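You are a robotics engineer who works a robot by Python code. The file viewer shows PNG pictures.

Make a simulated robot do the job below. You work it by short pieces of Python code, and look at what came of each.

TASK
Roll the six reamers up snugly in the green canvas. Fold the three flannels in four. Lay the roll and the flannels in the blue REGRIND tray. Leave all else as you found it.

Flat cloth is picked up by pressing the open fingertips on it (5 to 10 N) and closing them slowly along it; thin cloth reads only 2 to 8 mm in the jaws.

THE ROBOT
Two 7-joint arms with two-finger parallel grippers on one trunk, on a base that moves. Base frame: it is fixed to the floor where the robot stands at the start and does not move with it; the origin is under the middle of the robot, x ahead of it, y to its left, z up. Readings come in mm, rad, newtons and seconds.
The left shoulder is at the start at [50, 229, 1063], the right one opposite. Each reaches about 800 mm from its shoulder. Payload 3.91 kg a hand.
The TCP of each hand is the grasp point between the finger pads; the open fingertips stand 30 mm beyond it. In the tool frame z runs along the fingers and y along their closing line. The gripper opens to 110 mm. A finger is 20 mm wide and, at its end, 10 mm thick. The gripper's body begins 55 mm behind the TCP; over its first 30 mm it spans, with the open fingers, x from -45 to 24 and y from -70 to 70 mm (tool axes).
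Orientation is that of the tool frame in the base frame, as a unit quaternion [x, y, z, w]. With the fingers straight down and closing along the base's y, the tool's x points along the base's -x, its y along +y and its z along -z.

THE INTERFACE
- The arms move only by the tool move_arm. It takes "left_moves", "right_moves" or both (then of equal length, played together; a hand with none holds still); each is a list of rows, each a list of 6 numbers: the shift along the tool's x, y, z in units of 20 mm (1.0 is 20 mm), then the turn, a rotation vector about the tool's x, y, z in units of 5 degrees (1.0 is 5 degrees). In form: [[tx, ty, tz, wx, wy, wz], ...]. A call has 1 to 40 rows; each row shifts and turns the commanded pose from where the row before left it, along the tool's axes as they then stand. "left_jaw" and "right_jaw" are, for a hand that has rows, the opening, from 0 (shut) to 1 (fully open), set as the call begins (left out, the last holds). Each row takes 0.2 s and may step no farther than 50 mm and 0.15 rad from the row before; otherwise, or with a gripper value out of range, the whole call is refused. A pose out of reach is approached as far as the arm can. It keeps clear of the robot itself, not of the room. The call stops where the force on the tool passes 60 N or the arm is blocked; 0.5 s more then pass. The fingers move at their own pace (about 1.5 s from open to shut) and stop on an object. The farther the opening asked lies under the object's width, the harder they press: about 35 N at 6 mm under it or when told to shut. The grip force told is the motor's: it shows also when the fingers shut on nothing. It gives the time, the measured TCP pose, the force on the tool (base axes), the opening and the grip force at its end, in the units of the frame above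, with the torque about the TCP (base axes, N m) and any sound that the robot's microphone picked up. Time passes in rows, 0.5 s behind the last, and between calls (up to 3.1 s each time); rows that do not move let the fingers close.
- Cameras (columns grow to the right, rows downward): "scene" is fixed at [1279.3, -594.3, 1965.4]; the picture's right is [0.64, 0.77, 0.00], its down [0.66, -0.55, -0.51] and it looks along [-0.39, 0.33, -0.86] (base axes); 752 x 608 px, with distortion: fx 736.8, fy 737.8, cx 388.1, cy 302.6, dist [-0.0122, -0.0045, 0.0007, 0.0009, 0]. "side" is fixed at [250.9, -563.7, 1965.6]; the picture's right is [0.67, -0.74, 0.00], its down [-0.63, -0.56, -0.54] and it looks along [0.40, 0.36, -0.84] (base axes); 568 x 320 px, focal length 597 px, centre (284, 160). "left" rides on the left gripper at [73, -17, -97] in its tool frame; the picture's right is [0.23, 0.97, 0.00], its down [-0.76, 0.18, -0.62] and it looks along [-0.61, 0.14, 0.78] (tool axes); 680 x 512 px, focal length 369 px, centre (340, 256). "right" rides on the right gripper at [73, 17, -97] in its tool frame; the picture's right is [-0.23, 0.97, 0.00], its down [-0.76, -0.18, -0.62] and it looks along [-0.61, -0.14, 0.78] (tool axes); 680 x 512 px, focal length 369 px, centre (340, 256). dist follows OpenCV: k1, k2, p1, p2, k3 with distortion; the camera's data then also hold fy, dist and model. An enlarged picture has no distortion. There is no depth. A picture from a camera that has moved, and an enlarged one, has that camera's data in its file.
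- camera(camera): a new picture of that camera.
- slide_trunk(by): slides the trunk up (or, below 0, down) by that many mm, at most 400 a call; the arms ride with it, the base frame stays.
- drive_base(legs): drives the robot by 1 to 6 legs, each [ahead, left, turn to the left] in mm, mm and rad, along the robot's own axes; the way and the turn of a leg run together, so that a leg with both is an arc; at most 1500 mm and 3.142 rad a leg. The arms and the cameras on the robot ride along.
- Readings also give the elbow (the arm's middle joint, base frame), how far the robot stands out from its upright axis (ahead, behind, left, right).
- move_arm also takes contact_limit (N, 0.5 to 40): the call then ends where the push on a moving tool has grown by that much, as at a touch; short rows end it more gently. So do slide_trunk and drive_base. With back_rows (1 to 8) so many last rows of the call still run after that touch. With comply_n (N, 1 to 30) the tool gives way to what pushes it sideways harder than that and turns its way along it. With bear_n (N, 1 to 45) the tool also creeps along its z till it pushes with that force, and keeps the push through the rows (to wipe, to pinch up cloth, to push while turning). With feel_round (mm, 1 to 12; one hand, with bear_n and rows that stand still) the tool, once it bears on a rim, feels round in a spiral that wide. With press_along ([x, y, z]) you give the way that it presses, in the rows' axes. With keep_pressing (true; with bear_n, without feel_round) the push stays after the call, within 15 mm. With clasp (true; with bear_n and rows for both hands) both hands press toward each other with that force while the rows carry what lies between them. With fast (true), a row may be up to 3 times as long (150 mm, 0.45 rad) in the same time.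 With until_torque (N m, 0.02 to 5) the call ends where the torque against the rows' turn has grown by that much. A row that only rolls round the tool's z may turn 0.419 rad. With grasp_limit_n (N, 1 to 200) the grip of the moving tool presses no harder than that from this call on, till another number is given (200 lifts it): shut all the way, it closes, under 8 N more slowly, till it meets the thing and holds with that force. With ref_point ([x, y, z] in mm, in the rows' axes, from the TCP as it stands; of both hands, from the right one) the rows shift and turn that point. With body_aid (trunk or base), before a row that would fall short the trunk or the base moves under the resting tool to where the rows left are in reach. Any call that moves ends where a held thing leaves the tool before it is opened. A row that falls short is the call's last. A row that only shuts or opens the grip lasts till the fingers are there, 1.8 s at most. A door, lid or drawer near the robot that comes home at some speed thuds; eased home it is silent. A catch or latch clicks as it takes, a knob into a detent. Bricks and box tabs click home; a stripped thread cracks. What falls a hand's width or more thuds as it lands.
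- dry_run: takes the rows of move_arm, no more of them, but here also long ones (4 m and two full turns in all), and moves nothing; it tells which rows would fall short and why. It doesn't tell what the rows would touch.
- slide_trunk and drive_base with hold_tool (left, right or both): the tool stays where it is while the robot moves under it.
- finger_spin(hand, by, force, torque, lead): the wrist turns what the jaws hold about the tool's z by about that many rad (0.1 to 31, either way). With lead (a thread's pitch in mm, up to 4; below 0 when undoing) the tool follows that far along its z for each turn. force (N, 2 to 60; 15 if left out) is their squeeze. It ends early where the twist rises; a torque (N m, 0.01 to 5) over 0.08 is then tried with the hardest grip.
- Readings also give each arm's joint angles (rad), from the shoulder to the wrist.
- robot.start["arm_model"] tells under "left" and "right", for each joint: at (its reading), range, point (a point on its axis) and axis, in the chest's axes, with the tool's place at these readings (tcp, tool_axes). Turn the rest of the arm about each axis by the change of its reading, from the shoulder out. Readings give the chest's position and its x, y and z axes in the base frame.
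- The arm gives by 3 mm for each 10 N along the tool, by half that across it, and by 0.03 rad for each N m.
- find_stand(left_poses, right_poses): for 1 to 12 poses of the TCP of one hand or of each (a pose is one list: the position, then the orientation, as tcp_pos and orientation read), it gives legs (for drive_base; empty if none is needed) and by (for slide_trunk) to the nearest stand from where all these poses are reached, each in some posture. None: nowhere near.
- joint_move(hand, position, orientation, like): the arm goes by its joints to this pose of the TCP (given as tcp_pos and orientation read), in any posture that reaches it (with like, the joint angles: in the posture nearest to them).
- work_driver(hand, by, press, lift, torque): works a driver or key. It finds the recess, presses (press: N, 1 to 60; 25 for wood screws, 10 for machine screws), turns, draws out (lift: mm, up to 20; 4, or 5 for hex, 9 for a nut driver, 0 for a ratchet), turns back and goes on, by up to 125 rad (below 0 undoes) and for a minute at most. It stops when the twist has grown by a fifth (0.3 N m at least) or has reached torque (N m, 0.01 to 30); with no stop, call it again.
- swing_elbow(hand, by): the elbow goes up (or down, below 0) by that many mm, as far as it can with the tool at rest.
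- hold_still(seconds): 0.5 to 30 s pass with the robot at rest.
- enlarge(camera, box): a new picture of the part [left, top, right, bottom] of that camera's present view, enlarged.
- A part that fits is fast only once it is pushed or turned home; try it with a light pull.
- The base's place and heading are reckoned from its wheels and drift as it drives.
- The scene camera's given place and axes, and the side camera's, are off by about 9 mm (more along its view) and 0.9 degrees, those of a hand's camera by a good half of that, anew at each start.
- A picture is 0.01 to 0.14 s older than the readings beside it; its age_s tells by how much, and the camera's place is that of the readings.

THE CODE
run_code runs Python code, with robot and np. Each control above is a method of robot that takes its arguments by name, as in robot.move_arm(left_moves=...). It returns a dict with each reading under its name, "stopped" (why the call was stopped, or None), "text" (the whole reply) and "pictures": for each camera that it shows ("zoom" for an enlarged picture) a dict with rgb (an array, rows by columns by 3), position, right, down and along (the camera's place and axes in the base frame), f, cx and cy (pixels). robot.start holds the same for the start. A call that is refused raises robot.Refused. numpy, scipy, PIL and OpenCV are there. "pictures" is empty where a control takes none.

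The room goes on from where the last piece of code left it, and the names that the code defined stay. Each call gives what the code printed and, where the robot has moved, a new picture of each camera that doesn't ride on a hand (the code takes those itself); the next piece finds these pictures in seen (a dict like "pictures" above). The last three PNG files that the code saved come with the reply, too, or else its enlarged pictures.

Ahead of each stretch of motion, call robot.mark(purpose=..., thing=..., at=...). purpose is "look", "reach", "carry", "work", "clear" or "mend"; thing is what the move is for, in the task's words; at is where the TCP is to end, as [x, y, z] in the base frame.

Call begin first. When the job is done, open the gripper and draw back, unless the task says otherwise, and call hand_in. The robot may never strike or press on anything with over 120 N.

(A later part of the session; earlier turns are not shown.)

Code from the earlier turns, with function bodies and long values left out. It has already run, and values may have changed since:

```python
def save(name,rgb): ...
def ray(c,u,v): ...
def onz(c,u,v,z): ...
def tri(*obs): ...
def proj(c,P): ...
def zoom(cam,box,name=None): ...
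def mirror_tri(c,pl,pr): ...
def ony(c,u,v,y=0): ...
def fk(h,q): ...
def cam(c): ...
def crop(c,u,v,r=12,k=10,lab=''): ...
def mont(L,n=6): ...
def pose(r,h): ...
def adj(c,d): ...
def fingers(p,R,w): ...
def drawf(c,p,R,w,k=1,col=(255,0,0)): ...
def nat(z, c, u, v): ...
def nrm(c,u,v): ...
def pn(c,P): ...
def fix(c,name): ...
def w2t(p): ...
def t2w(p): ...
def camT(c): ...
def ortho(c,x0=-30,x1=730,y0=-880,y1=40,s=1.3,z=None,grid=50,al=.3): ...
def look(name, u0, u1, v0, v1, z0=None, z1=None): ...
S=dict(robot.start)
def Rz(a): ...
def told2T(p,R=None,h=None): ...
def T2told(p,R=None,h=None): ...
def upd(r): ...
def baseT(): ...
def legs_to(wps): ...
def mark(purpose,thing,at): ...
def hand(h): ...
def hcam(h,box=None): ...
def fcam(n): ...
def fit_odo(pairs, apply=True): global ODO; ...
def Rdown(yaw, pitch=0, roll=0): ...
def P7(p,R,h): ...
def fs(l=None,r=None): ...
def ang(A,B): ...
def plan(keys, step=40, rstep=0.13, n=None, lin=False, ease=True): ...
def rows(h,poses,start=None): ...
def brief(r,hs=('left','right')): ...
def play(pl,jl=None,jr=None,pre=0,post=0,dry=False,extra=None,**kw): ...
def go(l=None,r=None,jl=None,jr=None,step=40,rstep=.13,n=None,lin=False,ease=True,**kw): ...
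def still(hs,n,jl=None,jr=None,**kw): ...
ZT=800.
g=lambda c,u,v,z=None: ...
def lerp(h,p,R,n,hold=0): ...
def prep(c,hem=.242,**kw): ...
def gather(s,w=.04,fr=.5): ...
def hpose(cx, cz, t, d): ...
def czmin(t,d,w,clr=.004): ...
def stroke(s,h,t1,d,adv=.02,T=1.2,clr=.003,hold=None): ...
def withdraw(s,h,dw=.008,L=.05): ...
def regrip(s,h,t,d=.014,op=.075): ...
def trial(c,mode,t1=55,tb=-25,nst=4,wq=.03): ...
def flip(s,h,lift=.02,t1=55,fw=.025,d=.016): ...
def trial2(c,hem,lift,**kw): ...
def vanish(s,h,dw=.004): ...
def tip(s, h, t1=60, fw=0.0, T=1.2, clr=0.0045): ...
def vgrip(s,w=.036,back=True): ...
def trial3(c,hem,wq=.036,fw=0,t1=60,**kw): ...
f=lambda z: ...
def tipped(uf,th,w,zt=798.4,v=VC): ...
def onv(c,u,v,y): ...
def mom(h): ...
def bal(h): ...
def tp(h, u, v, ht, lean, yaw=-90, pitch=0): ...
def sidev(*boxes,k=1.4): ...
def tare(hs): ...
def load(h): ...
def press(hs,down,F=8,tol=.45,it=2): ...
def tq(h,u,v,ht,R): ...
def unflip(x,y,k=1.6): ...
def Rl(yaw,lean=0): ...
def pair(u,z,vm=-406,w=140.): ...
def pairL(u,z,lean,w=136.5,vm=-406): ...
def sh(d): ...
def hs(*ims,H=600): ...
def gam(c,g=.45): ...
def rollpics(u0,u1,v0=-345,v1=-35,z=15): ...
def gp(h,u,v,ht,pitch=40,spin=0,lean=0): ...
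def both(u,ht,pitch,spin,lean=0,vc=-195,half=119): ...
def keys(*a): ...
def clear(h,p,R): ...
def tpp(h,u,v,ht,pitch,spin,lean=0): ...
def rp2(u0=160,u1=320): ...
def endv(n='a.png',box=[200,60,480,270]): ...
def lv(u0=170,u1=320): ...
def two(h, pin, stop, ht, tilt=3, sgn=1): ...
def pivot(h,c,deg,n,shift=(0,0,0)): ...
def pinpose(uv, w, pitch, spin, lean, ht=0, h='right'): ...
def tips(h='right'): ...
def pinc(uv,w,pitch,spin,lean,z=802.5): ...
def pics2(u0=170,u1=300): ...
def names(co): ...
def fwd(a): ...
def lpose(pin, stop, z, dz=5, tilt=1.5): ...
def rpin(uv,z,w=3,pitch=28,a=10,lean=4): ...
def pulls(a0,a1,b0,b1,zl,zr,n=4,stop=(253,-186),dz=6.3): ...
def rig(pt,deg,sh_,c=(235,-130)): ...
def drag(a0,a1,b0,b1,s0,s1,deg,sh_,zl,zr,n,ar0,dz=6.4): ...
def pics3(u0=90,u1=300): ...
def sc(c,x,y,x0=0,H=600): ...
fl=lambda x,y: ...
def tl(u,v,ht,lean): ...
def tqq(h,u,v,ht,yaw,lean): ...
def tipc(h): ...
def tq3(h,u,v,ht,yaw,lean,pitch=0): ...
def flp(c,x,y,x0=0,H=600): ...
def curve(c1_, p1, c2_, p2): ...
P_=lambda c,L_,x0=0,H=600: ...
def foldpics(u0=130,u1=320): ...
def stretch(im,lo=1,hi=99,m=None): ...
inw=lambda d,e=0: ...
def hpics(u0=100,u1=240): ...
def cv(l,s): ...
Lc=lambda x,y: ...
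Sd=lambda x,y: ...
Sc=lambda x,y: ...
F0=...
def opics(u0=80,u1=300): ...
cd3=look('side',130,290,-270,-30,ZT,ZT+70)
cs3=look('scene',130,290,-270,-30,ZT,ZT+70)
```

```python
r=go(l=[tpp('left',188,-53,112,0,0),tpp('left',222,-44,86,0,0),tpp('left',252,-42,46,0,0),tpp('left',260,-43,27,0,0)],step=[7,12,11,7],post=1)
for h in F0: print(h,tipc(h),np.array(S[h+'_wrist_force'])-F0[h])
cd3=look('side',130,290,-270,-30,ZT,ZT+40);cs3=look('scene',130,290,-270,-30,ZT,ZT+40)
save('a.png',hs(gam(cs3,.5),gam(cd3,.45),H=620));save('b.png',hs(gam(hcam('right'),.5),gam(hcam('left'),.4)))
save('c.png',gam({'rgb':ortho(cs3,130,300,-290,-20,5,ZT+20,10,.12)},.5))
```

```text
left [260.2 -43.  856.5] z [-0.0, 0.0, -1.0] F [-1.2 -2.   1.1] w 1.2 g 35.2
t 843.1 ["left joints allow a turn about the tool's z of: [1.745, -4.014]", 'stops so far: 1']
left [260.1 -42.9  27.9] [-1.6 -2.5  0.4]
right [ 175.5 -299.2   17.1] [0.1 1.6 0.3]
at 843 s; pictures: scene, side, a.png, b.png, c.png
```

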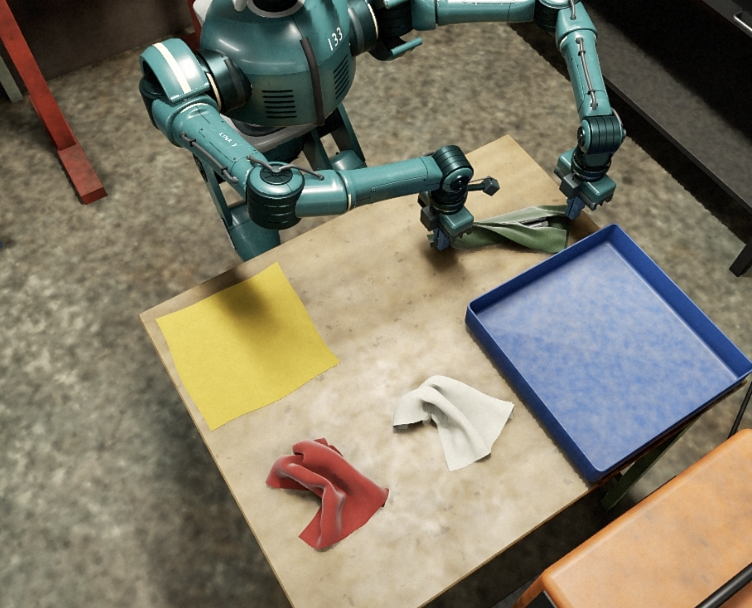

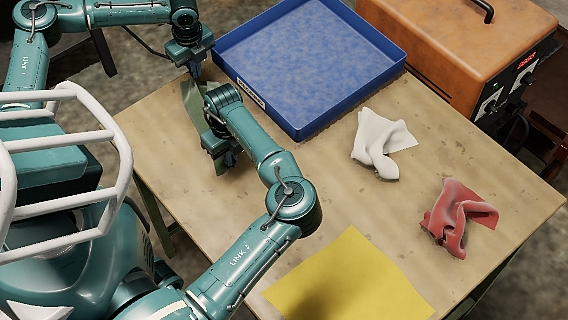

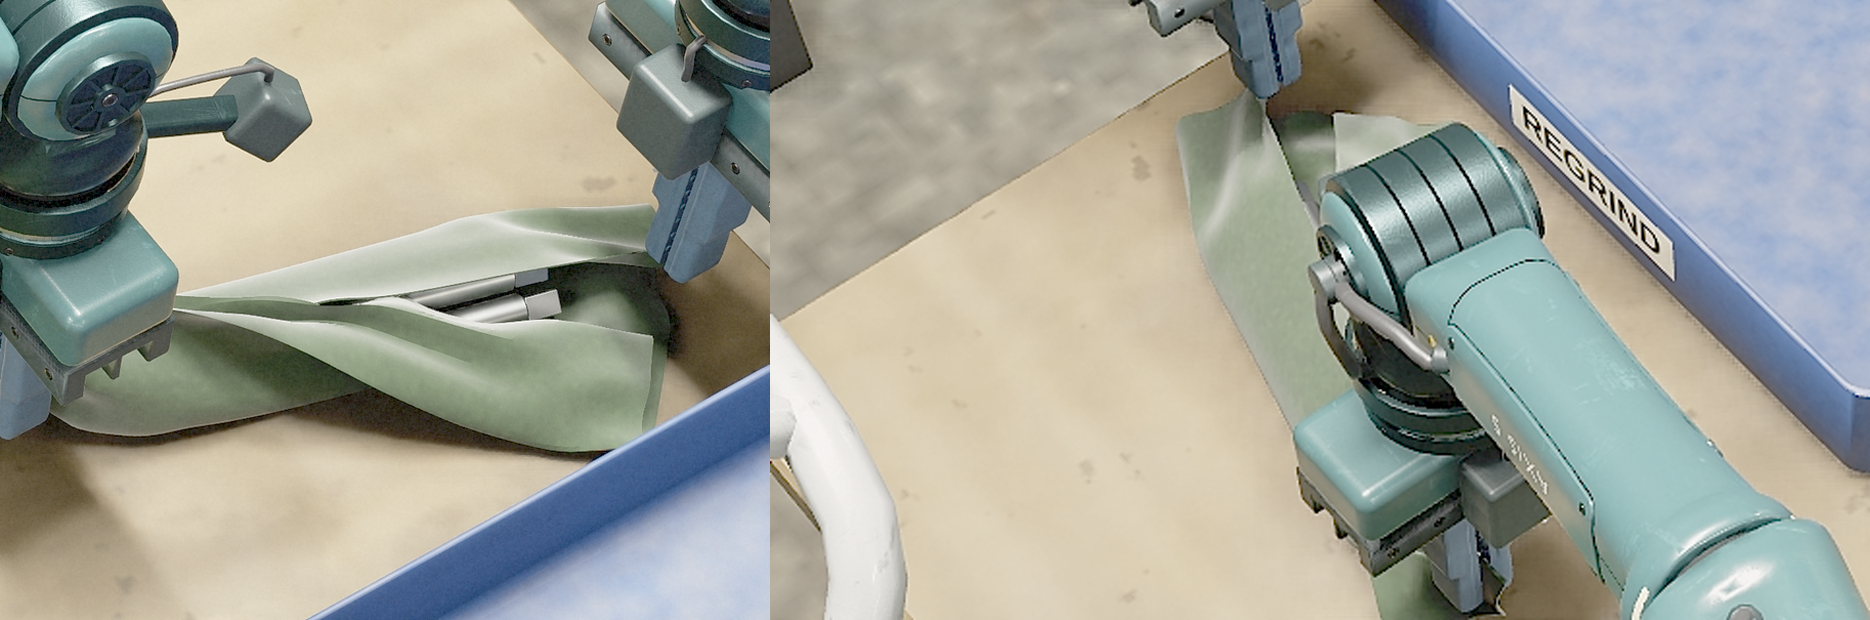

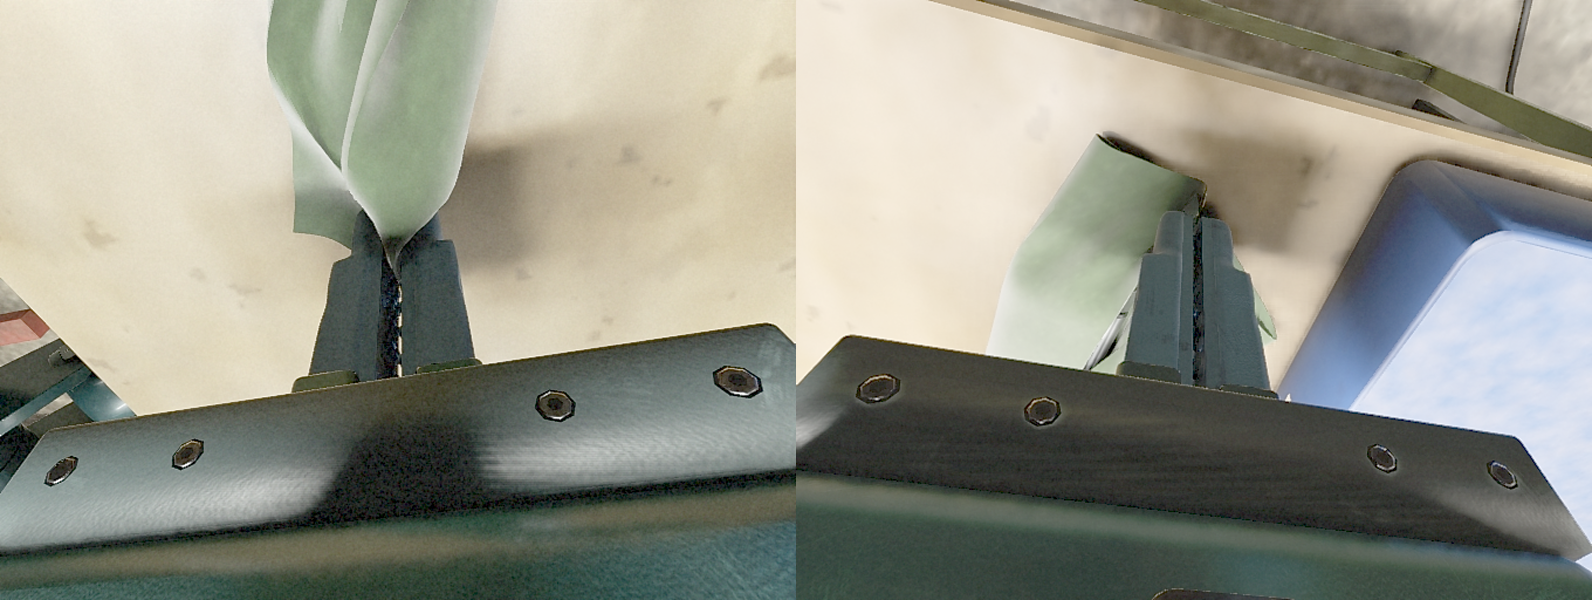

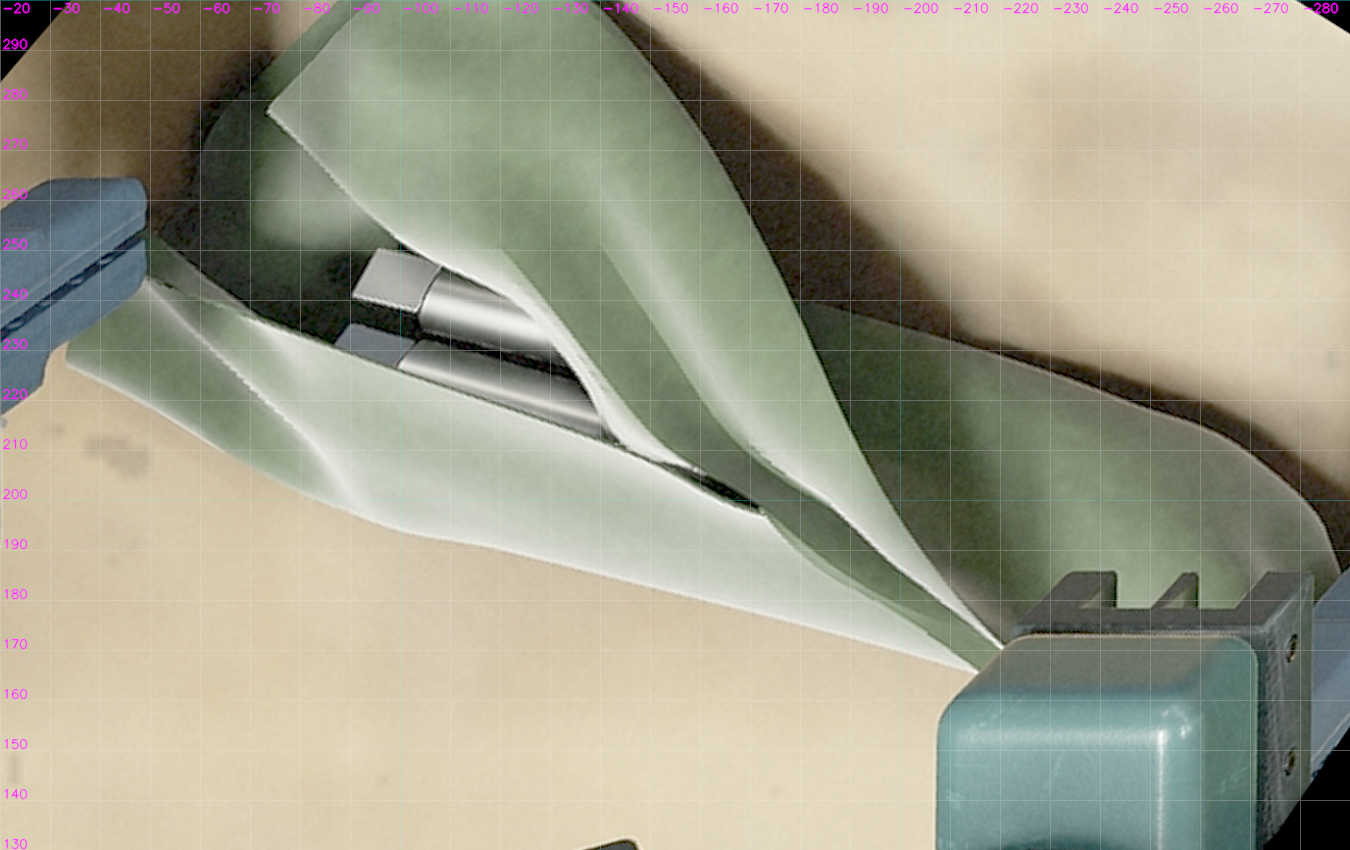

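```python
r=go(l=[tpp('left',258,-47,13,0,0)],n=3)
r=still(['left'],2,jl=16)
r=go(l=[tpp('left',260,-34,24,0,0),tpp('left',268,-40,55,0,0),tpp('left',280,-62,70,0,0)],step=[9,16,16],post=1)
cl2=hcam('left',[130,60,480,330]);cd2=look('side',220,320,-150,-30,ZT,ZT+40);cs2=look('scene',220,320,-150,-30,ZT,ZT+40)
save('a.png',hs(gam(cl2,.45),gam(cd2,.45),H=600));save('b.png',hs(gam(cs2,.45),gam(look('scene',130,300,-310,-30,ZT,ZT+40),.5),H=600))
```

```text
left [258.3 -46.9 841.9] z [-0.0, 0.0, -1.0] F [-0.6 -1.2  1.8] w 1.2 g 35.1
t 844.1 ["left joints allow a turn about the tool's z of: [1.92, -4.014]", 'stops so far: 1']
left [258.2 -45.6 840.8] z [0.01, -0.0, -1.0] F [0.4 0.3 0.6] w 16.2 g 0.1
t 844.8 ["left joints allow a turn about the tool's z of: [1.92, -4.014]", 'stops so far: 1']
left [279.8 -62.8 898.6] z [-0.0, 0.0, -1.0] F [0.3 0.3 0.6] w 16.2 g 0.1
t 846.7 ["left joints allow a turn about the tool's z of: [1.92, -4.189]", 'stops so far: 1']
at 847 s; pictures: scene, side, a.png, b.png
```

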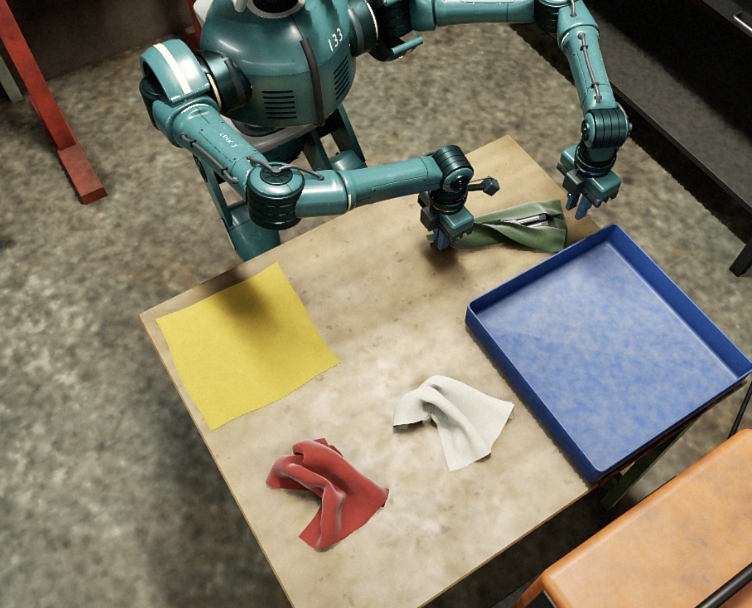

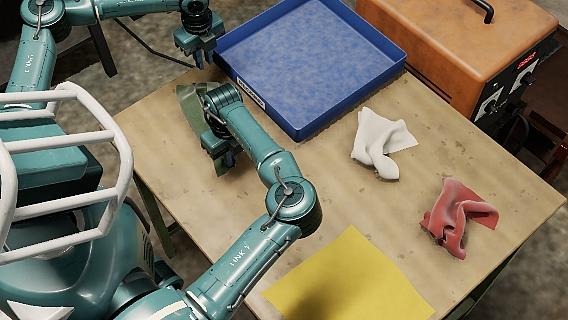

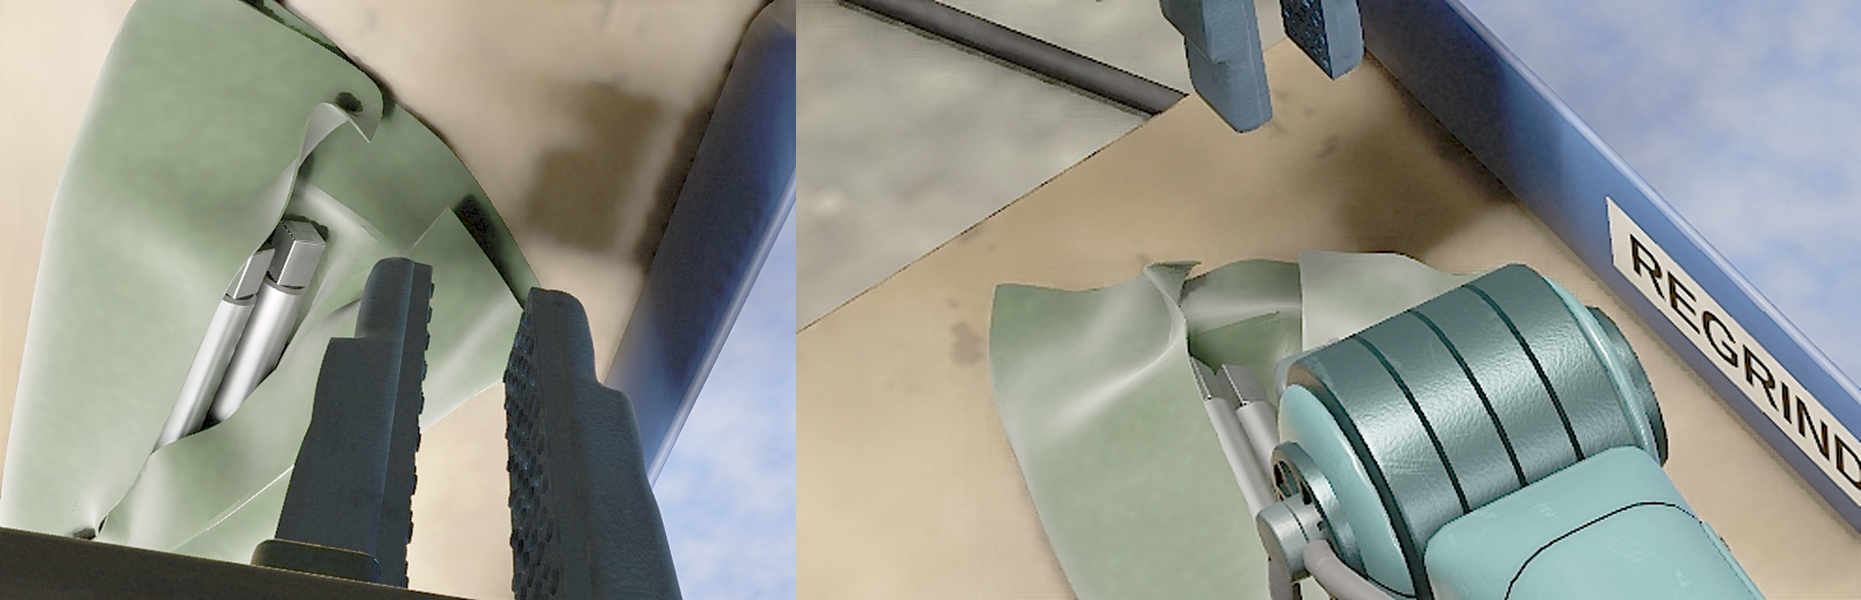

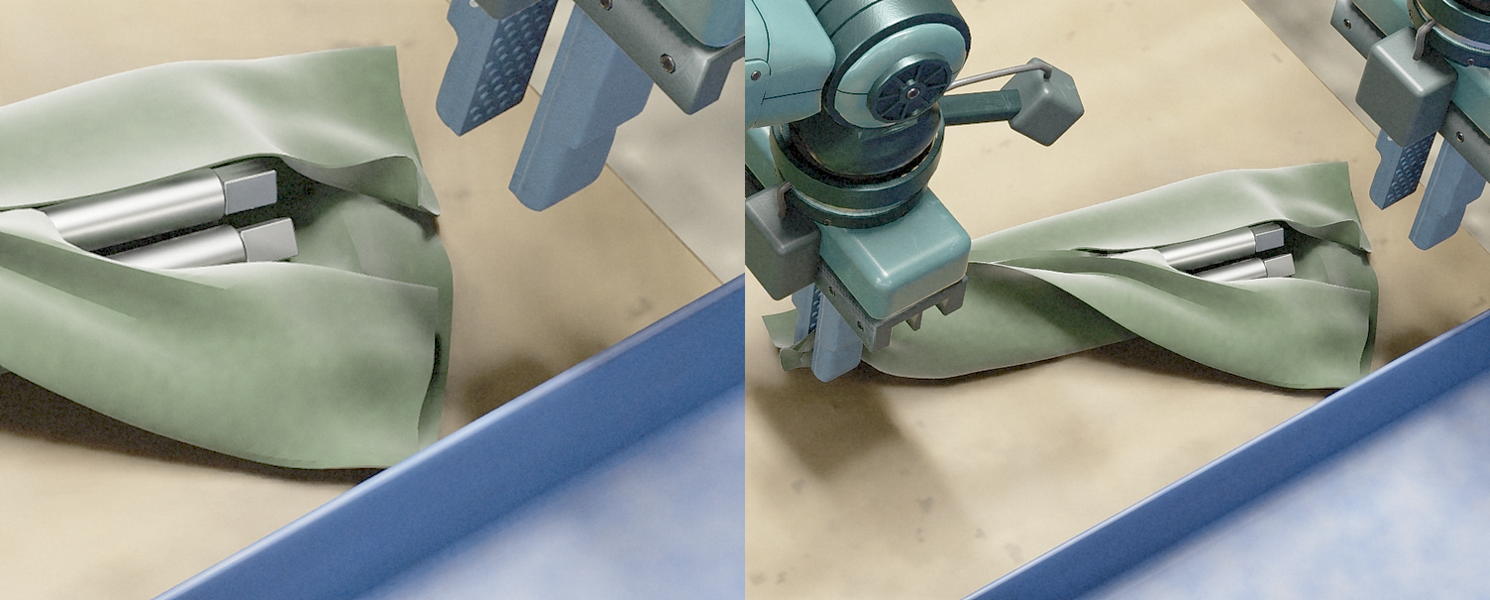

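```python
print('corner',tri(Lc(449,208),Sd(1301,251),Sc(437,287)),tri(Lc(449,208),Sd(1301,251)))
print('inner corner',tri(Lc(372,142),Sc(440,214)))
def cv2_(l,s): curve(cl2,[Lc(*p)[1:] for p in l],cs2,[Sc(*p)[1:] for p in s])
print('side edge');cv2_([(465,228),(485,255),(505,285),(522,305)],[(437,287),(436,320),(430,360),(420,400),(417,440)])
print('end edge');cv2_([(432,228),(415,245),(350,305),(300,335)],[(437,287),(390,277),(340,268),(290,262),(230,265),(160,268)])
print('under edge');cv2_([(400,105),(450,150),(490,200),(530,270)],[(440,220),(452,270),(452,320),(445,380),(438,440)])
```

```text
corner (array([273.3, -67.4, 812.3]), [1.3, 1.7, 1.7]) (array([274.1, -66.5, 811.9]), [1.1, 1.1])
inner corner (array([254.1, -54.2, 812.6]), [1.2, 1.2])
side edge
(array([278.3, -72.7, 806.3]), [0.0, 0.0])
(array([285.1, -79.6, 804.3]), [0.0, 0.0])
(array([292.6, -88. , 801.6]), [0.0, 0.0])
(array([298.8, -93.5, 800.2]), [0.0, 0.0])
end edge
(array([270. , -71.4, 813.3]), [0.0, 0.0])
(array([266.8, -76. , 814.7]), [0.0, 0.0])
(array([254.2, -93.3, 818.6]), [0.1, 0.1])
(array([ 242.5, -107. ,  815.2]), [0.0, 0.0])
under edge
(array([257.5, -49.7, 798.5]), [0.0, 0.0])
(array([271.2, -58.4, 795.4]), [0.0, 0.0])
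(array([284.4, -70.3, 791. ]), [0.0, 0.0])
(array([299.2, -85.7, 794.5]), [0.0, 0.0])
at 847 s; pictures: none, as the robot has not moved
```

```python
mark('work','green canvas',(274,-71,ZT+36))
r=go(l=[tpp('left',274.5,-71,30,0,0),tpp('left',274.5,-71.5,5.5,0,0)],jl=26,step=[20,9])
save('c.png',hs(gam(hcam('left',[200,90,460,290]),.45),gam(look('side',240,310,-110,-40,ZT,ZT+30),.42),H=560))
r=still(['left'],4,jl=0)
if S['left_gripper_width']>.7:
    F0={h:np.array(S[h+'_wrist_force']) for h in('left','right')}
    r=go(l=[tpp('left',275,-69,30,0,0),tpp('left',262,-60,70,0,0)],step=[9,12],post=1)
    for h in F0: print(h,tipc(h),np.array(S[h+'_wrist_force'])-F0[h])
opics(120,320)
```

```text
left [274.7 -71.4 834.3] z [-0.0, -0.0, -1.0] F [0.6 0.4 0.5] w 26.1 g 0.0
t 848.2 ["left joints allow a turn about the tool's z of: [1.92, -4.014]", 'stops so far: 1']
left [275.1 -71.5 834.5] z [-0.01, -0.0, -1.0] F [0.4 0.3 0.4] w 1.8 g 34.4
t 850.0 ["left joints allow a turn about the tool's z of: [1.92, -4.014]", 'stops so far: 1']
left [260.4 -59.7 898.7] z [0.01, -0.0, -1.0] F [ 0.1 -0.4  0.2] w 1.8 g 34.6
t 852.0 ["left joints allow a turn about the tool's z of: [1.92, -4.014]", 'stops so far: 1']
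left [260.5 -59.8  70.1] [-0.3 -0.7 -0.2]
right [ 175.6 -299.3   17. ] [0.1 0.5 0.1]
at 852 s; pictures: scene, side, c.png, a.png, b.png
```

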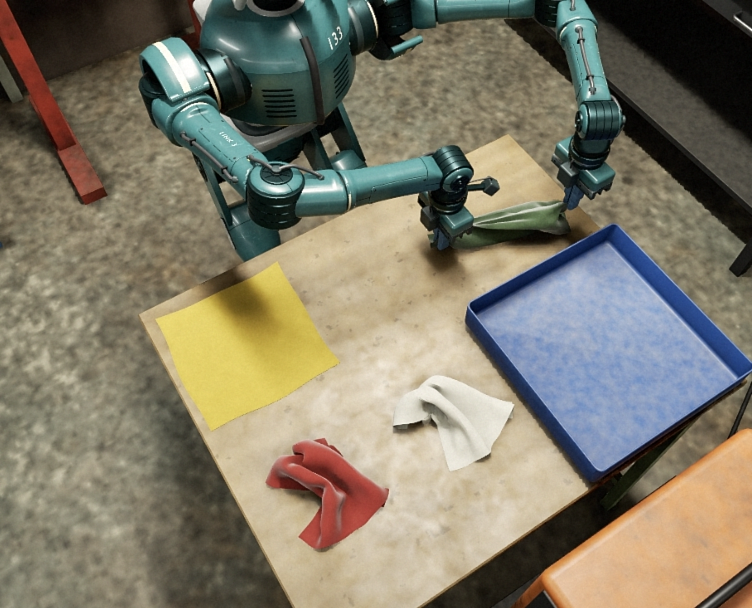

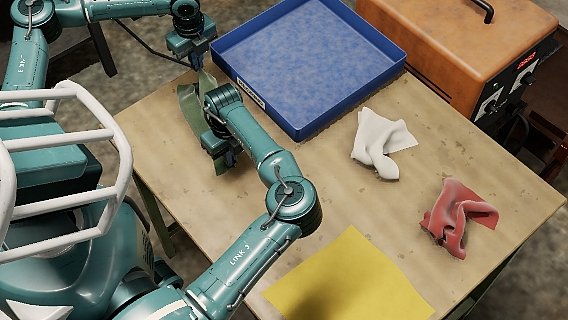

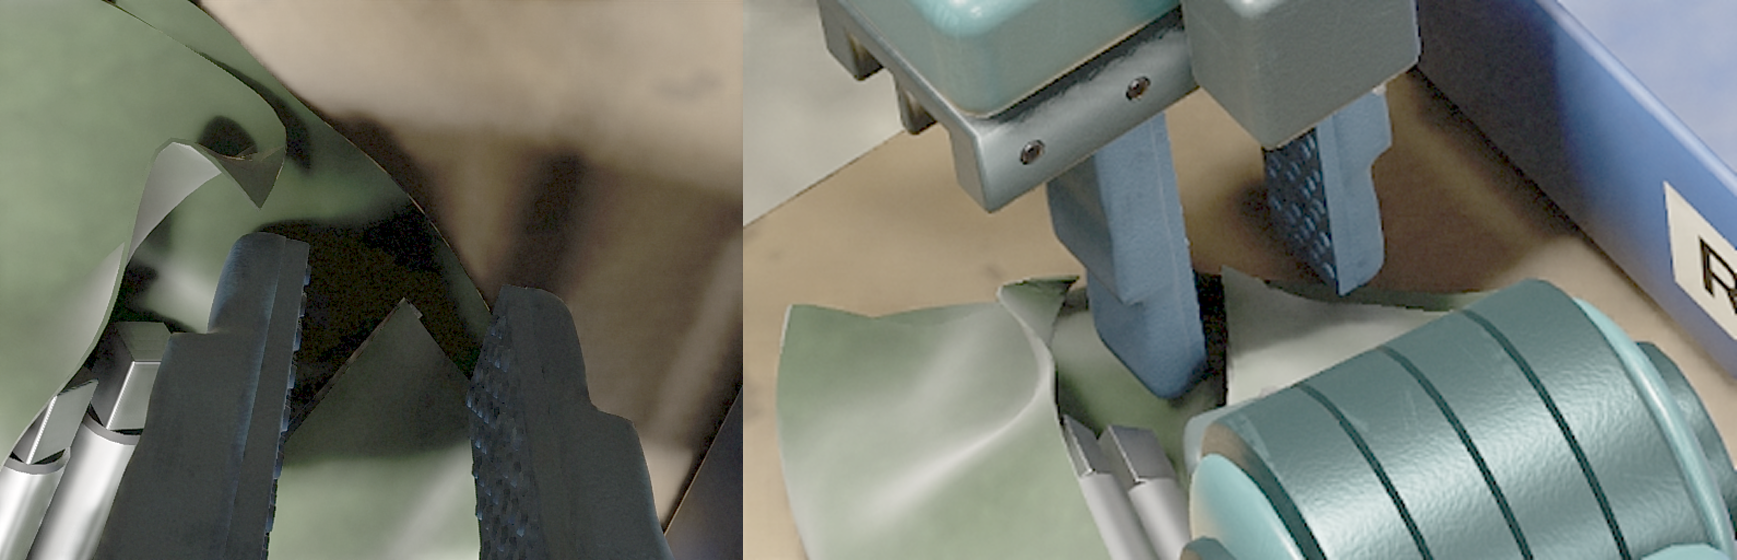

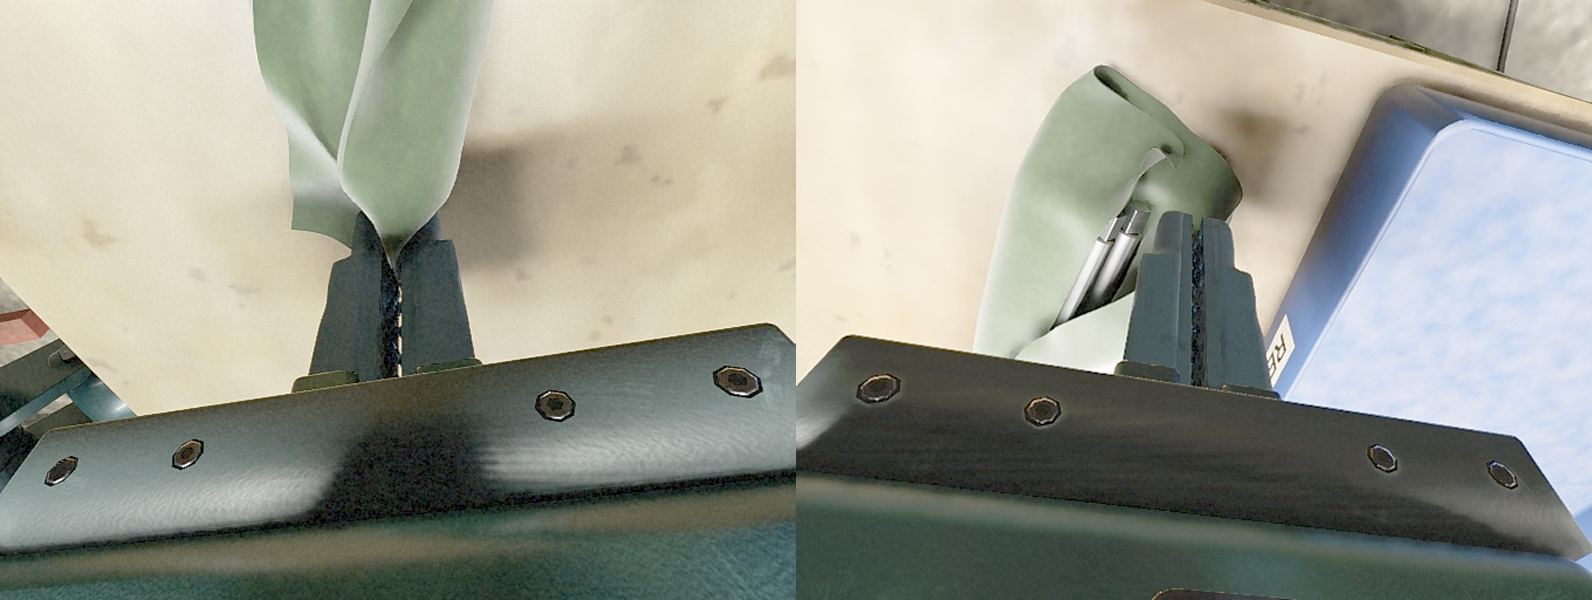

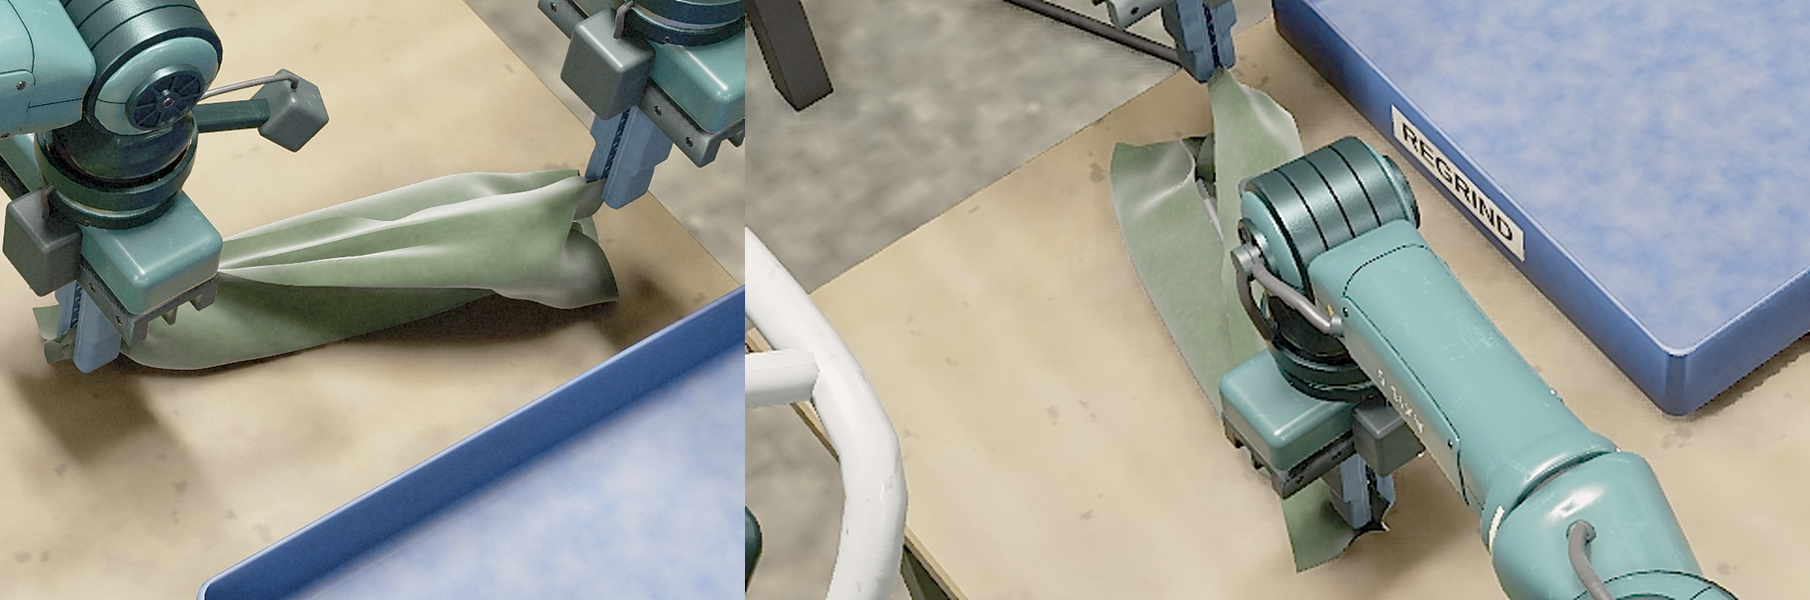

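```python
mark('work','green canvas',(150,-36,ZT+62))
r=go(l=[tpp('left',235,-47,92,0,0),tpp('left',192,-39,82,0,0),tpp('left',160,-35,50,0,0),tpp('left',150,-35,30,0,0)],step=[11,11,11,8],post=1)
for h in F0: print(h,tipc(h),np.array(S[h+'_wrist_force'])-F0[h])
opics(100,290)
c1=look('scene',90,280,-345,-20)
save('c.png',gam({'rgb':ortho(c1,90,280,-350,-10,4,ZT+10,10,.12)},.6))
```

```text
left [150.7 -34.9 858.8] z [-0.0, -0.0, -1.0] F [0.6 0.3 0.7] w 1.8 g 34.9
t 855.7 ["left joints allow a turn about the tool's z of: [1.92, -3.84]", 'stops so far: 1']
left [150.6 -34.9  30.2] [ 0.2 -0.1  0.3]
right [ 175.7 -299.4   17. ] [-0.2  0.  -0.2]
at 856 s; pictures: scene, side, a.png, b.png, c.png
```

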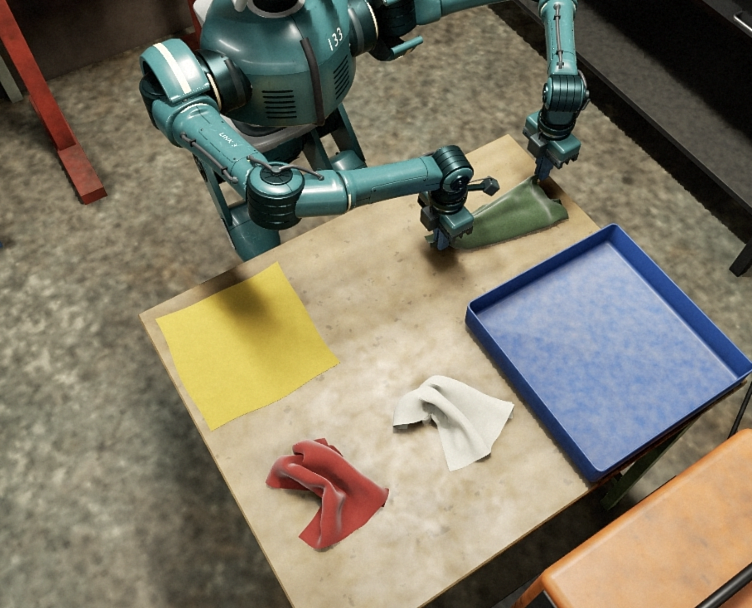

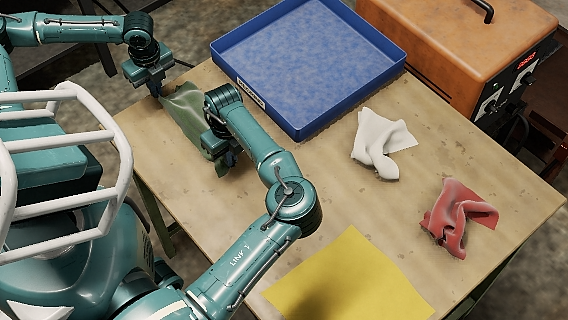

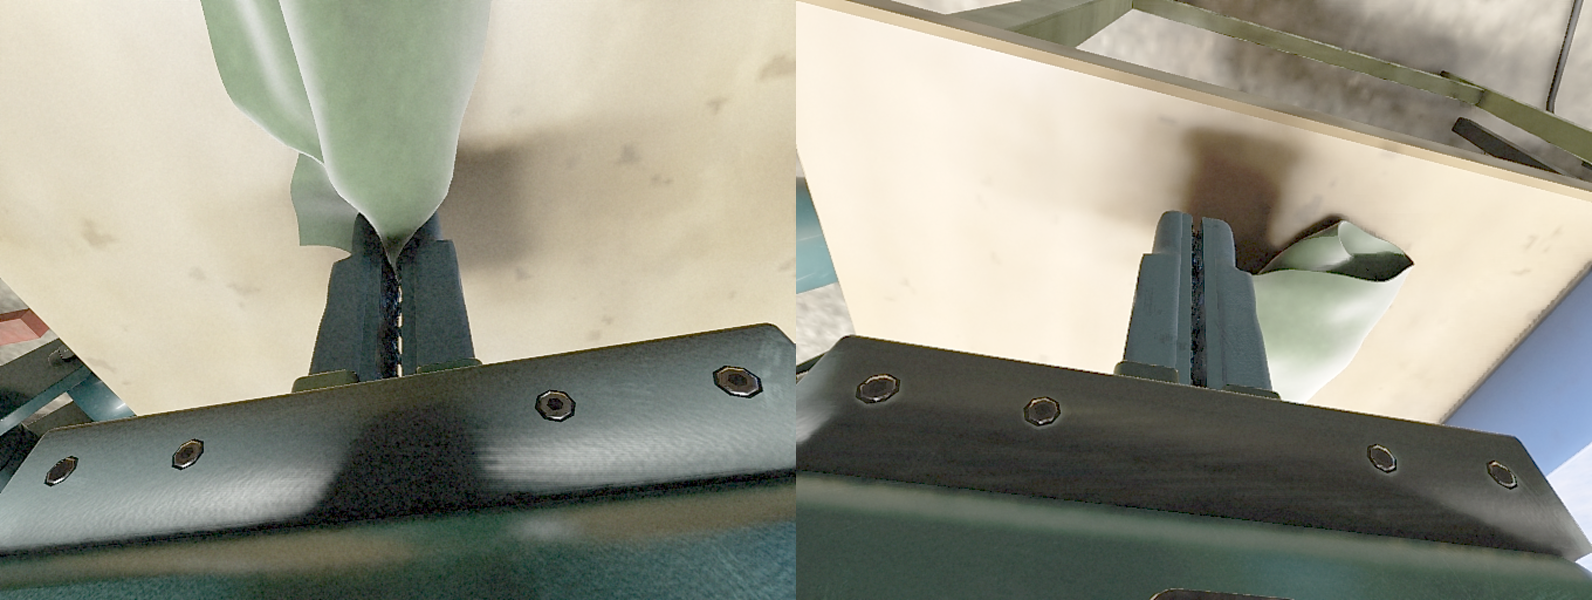

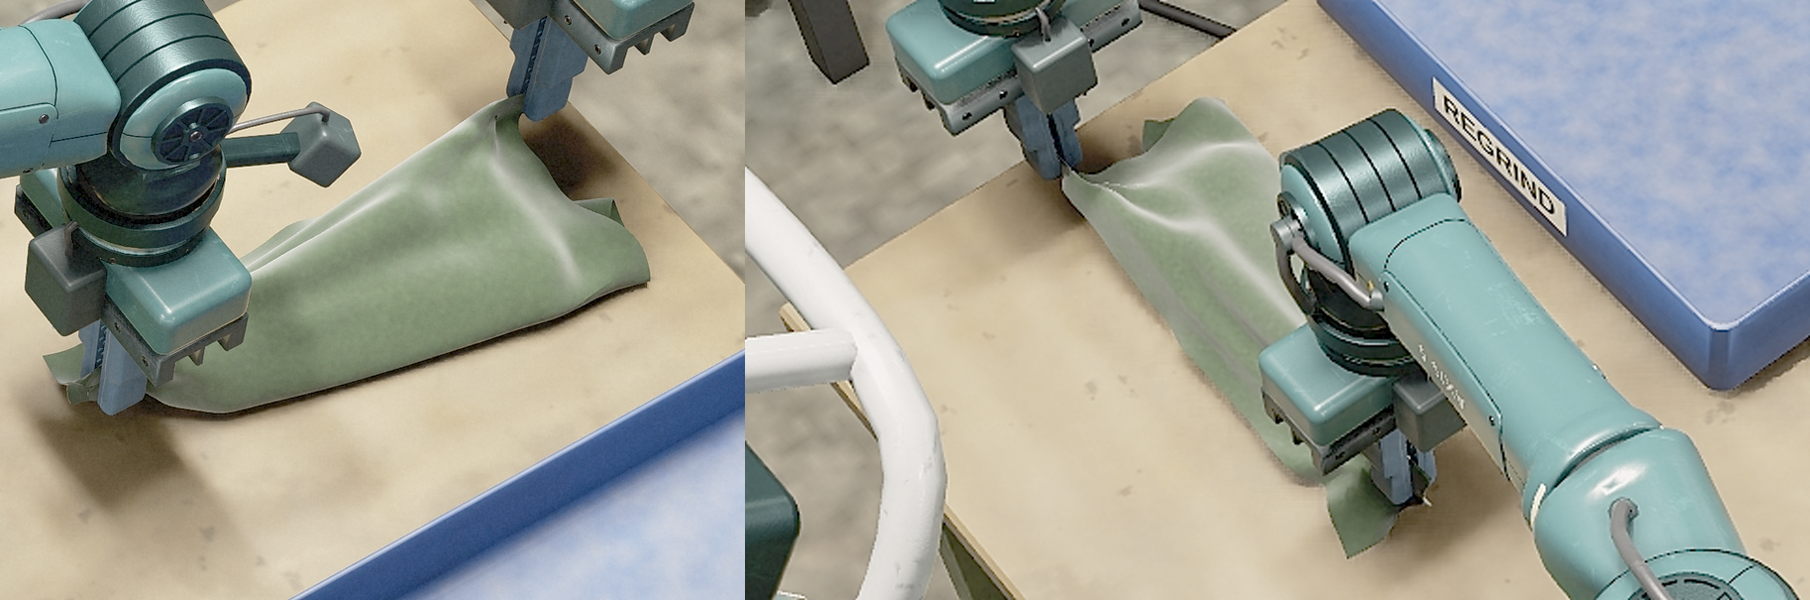

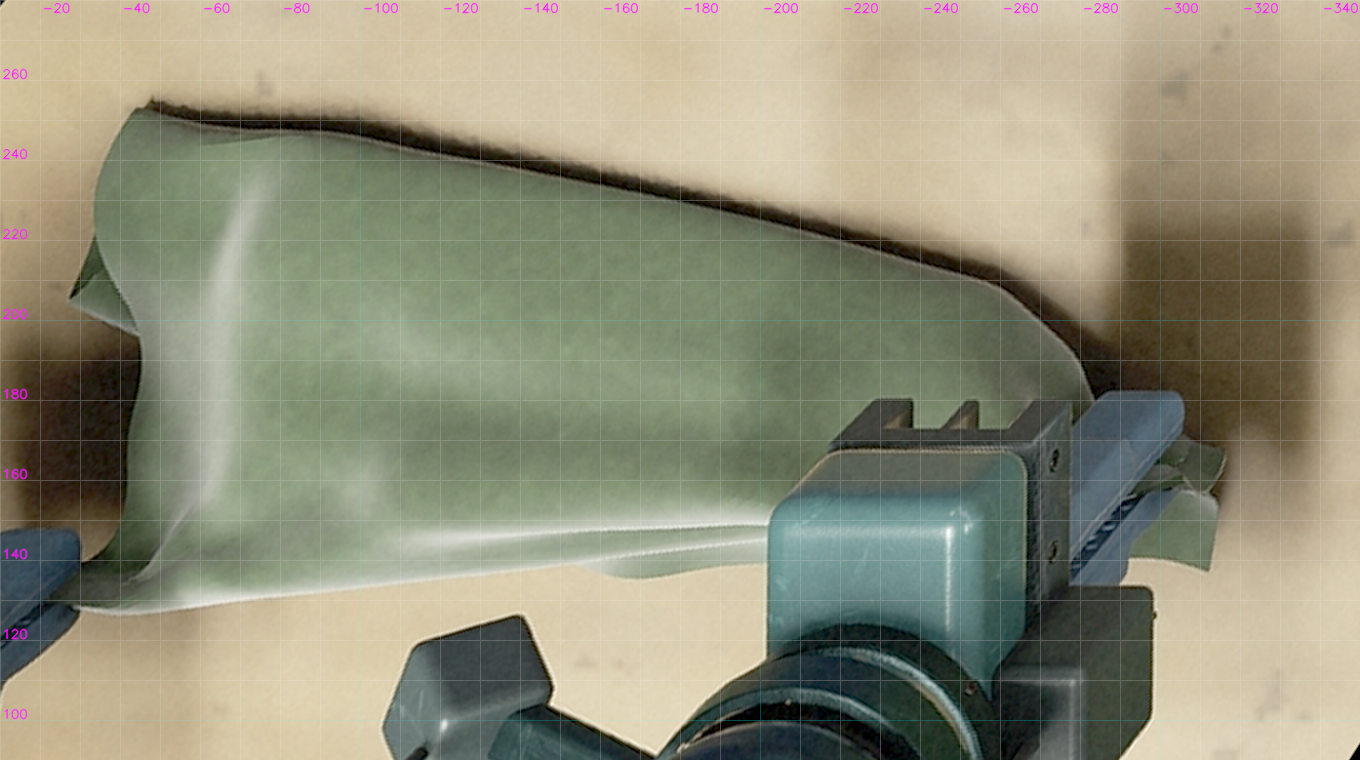

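```python
r=go(l=[tpp('left',138,-33,13,0,0)],n=5,post=1)
for h in F0: print(h,tipc(h),np.array(S[h+'_wrist_force'])-F0[h])
opics(100,290)
c1=look('scene',90,280,-345,-20)
save('c.png',gam({'rgb':ortho(c1,90,280,-350,-10,4,ZT+10,10,.12)},.6))
```

```text
left [138.4 -33.6 841.5] z [-0.0, -0.0, -1.0] F [ 0.8 -0.1  0.7] w 1.8 g 35.3
t 857.0 ["left joints allow a turn about the tool's z of: [1.92, -3.84]", 'stops so far: 1']
left [138.3 -33.6  12.9] [ 0.4 -0.5  0.3]
right [ 175.7 -299.4   16.9] [-0.1  0.1 -0.2]
at 857 s; pictures: scene, side, a.png, b.png, c.png
```

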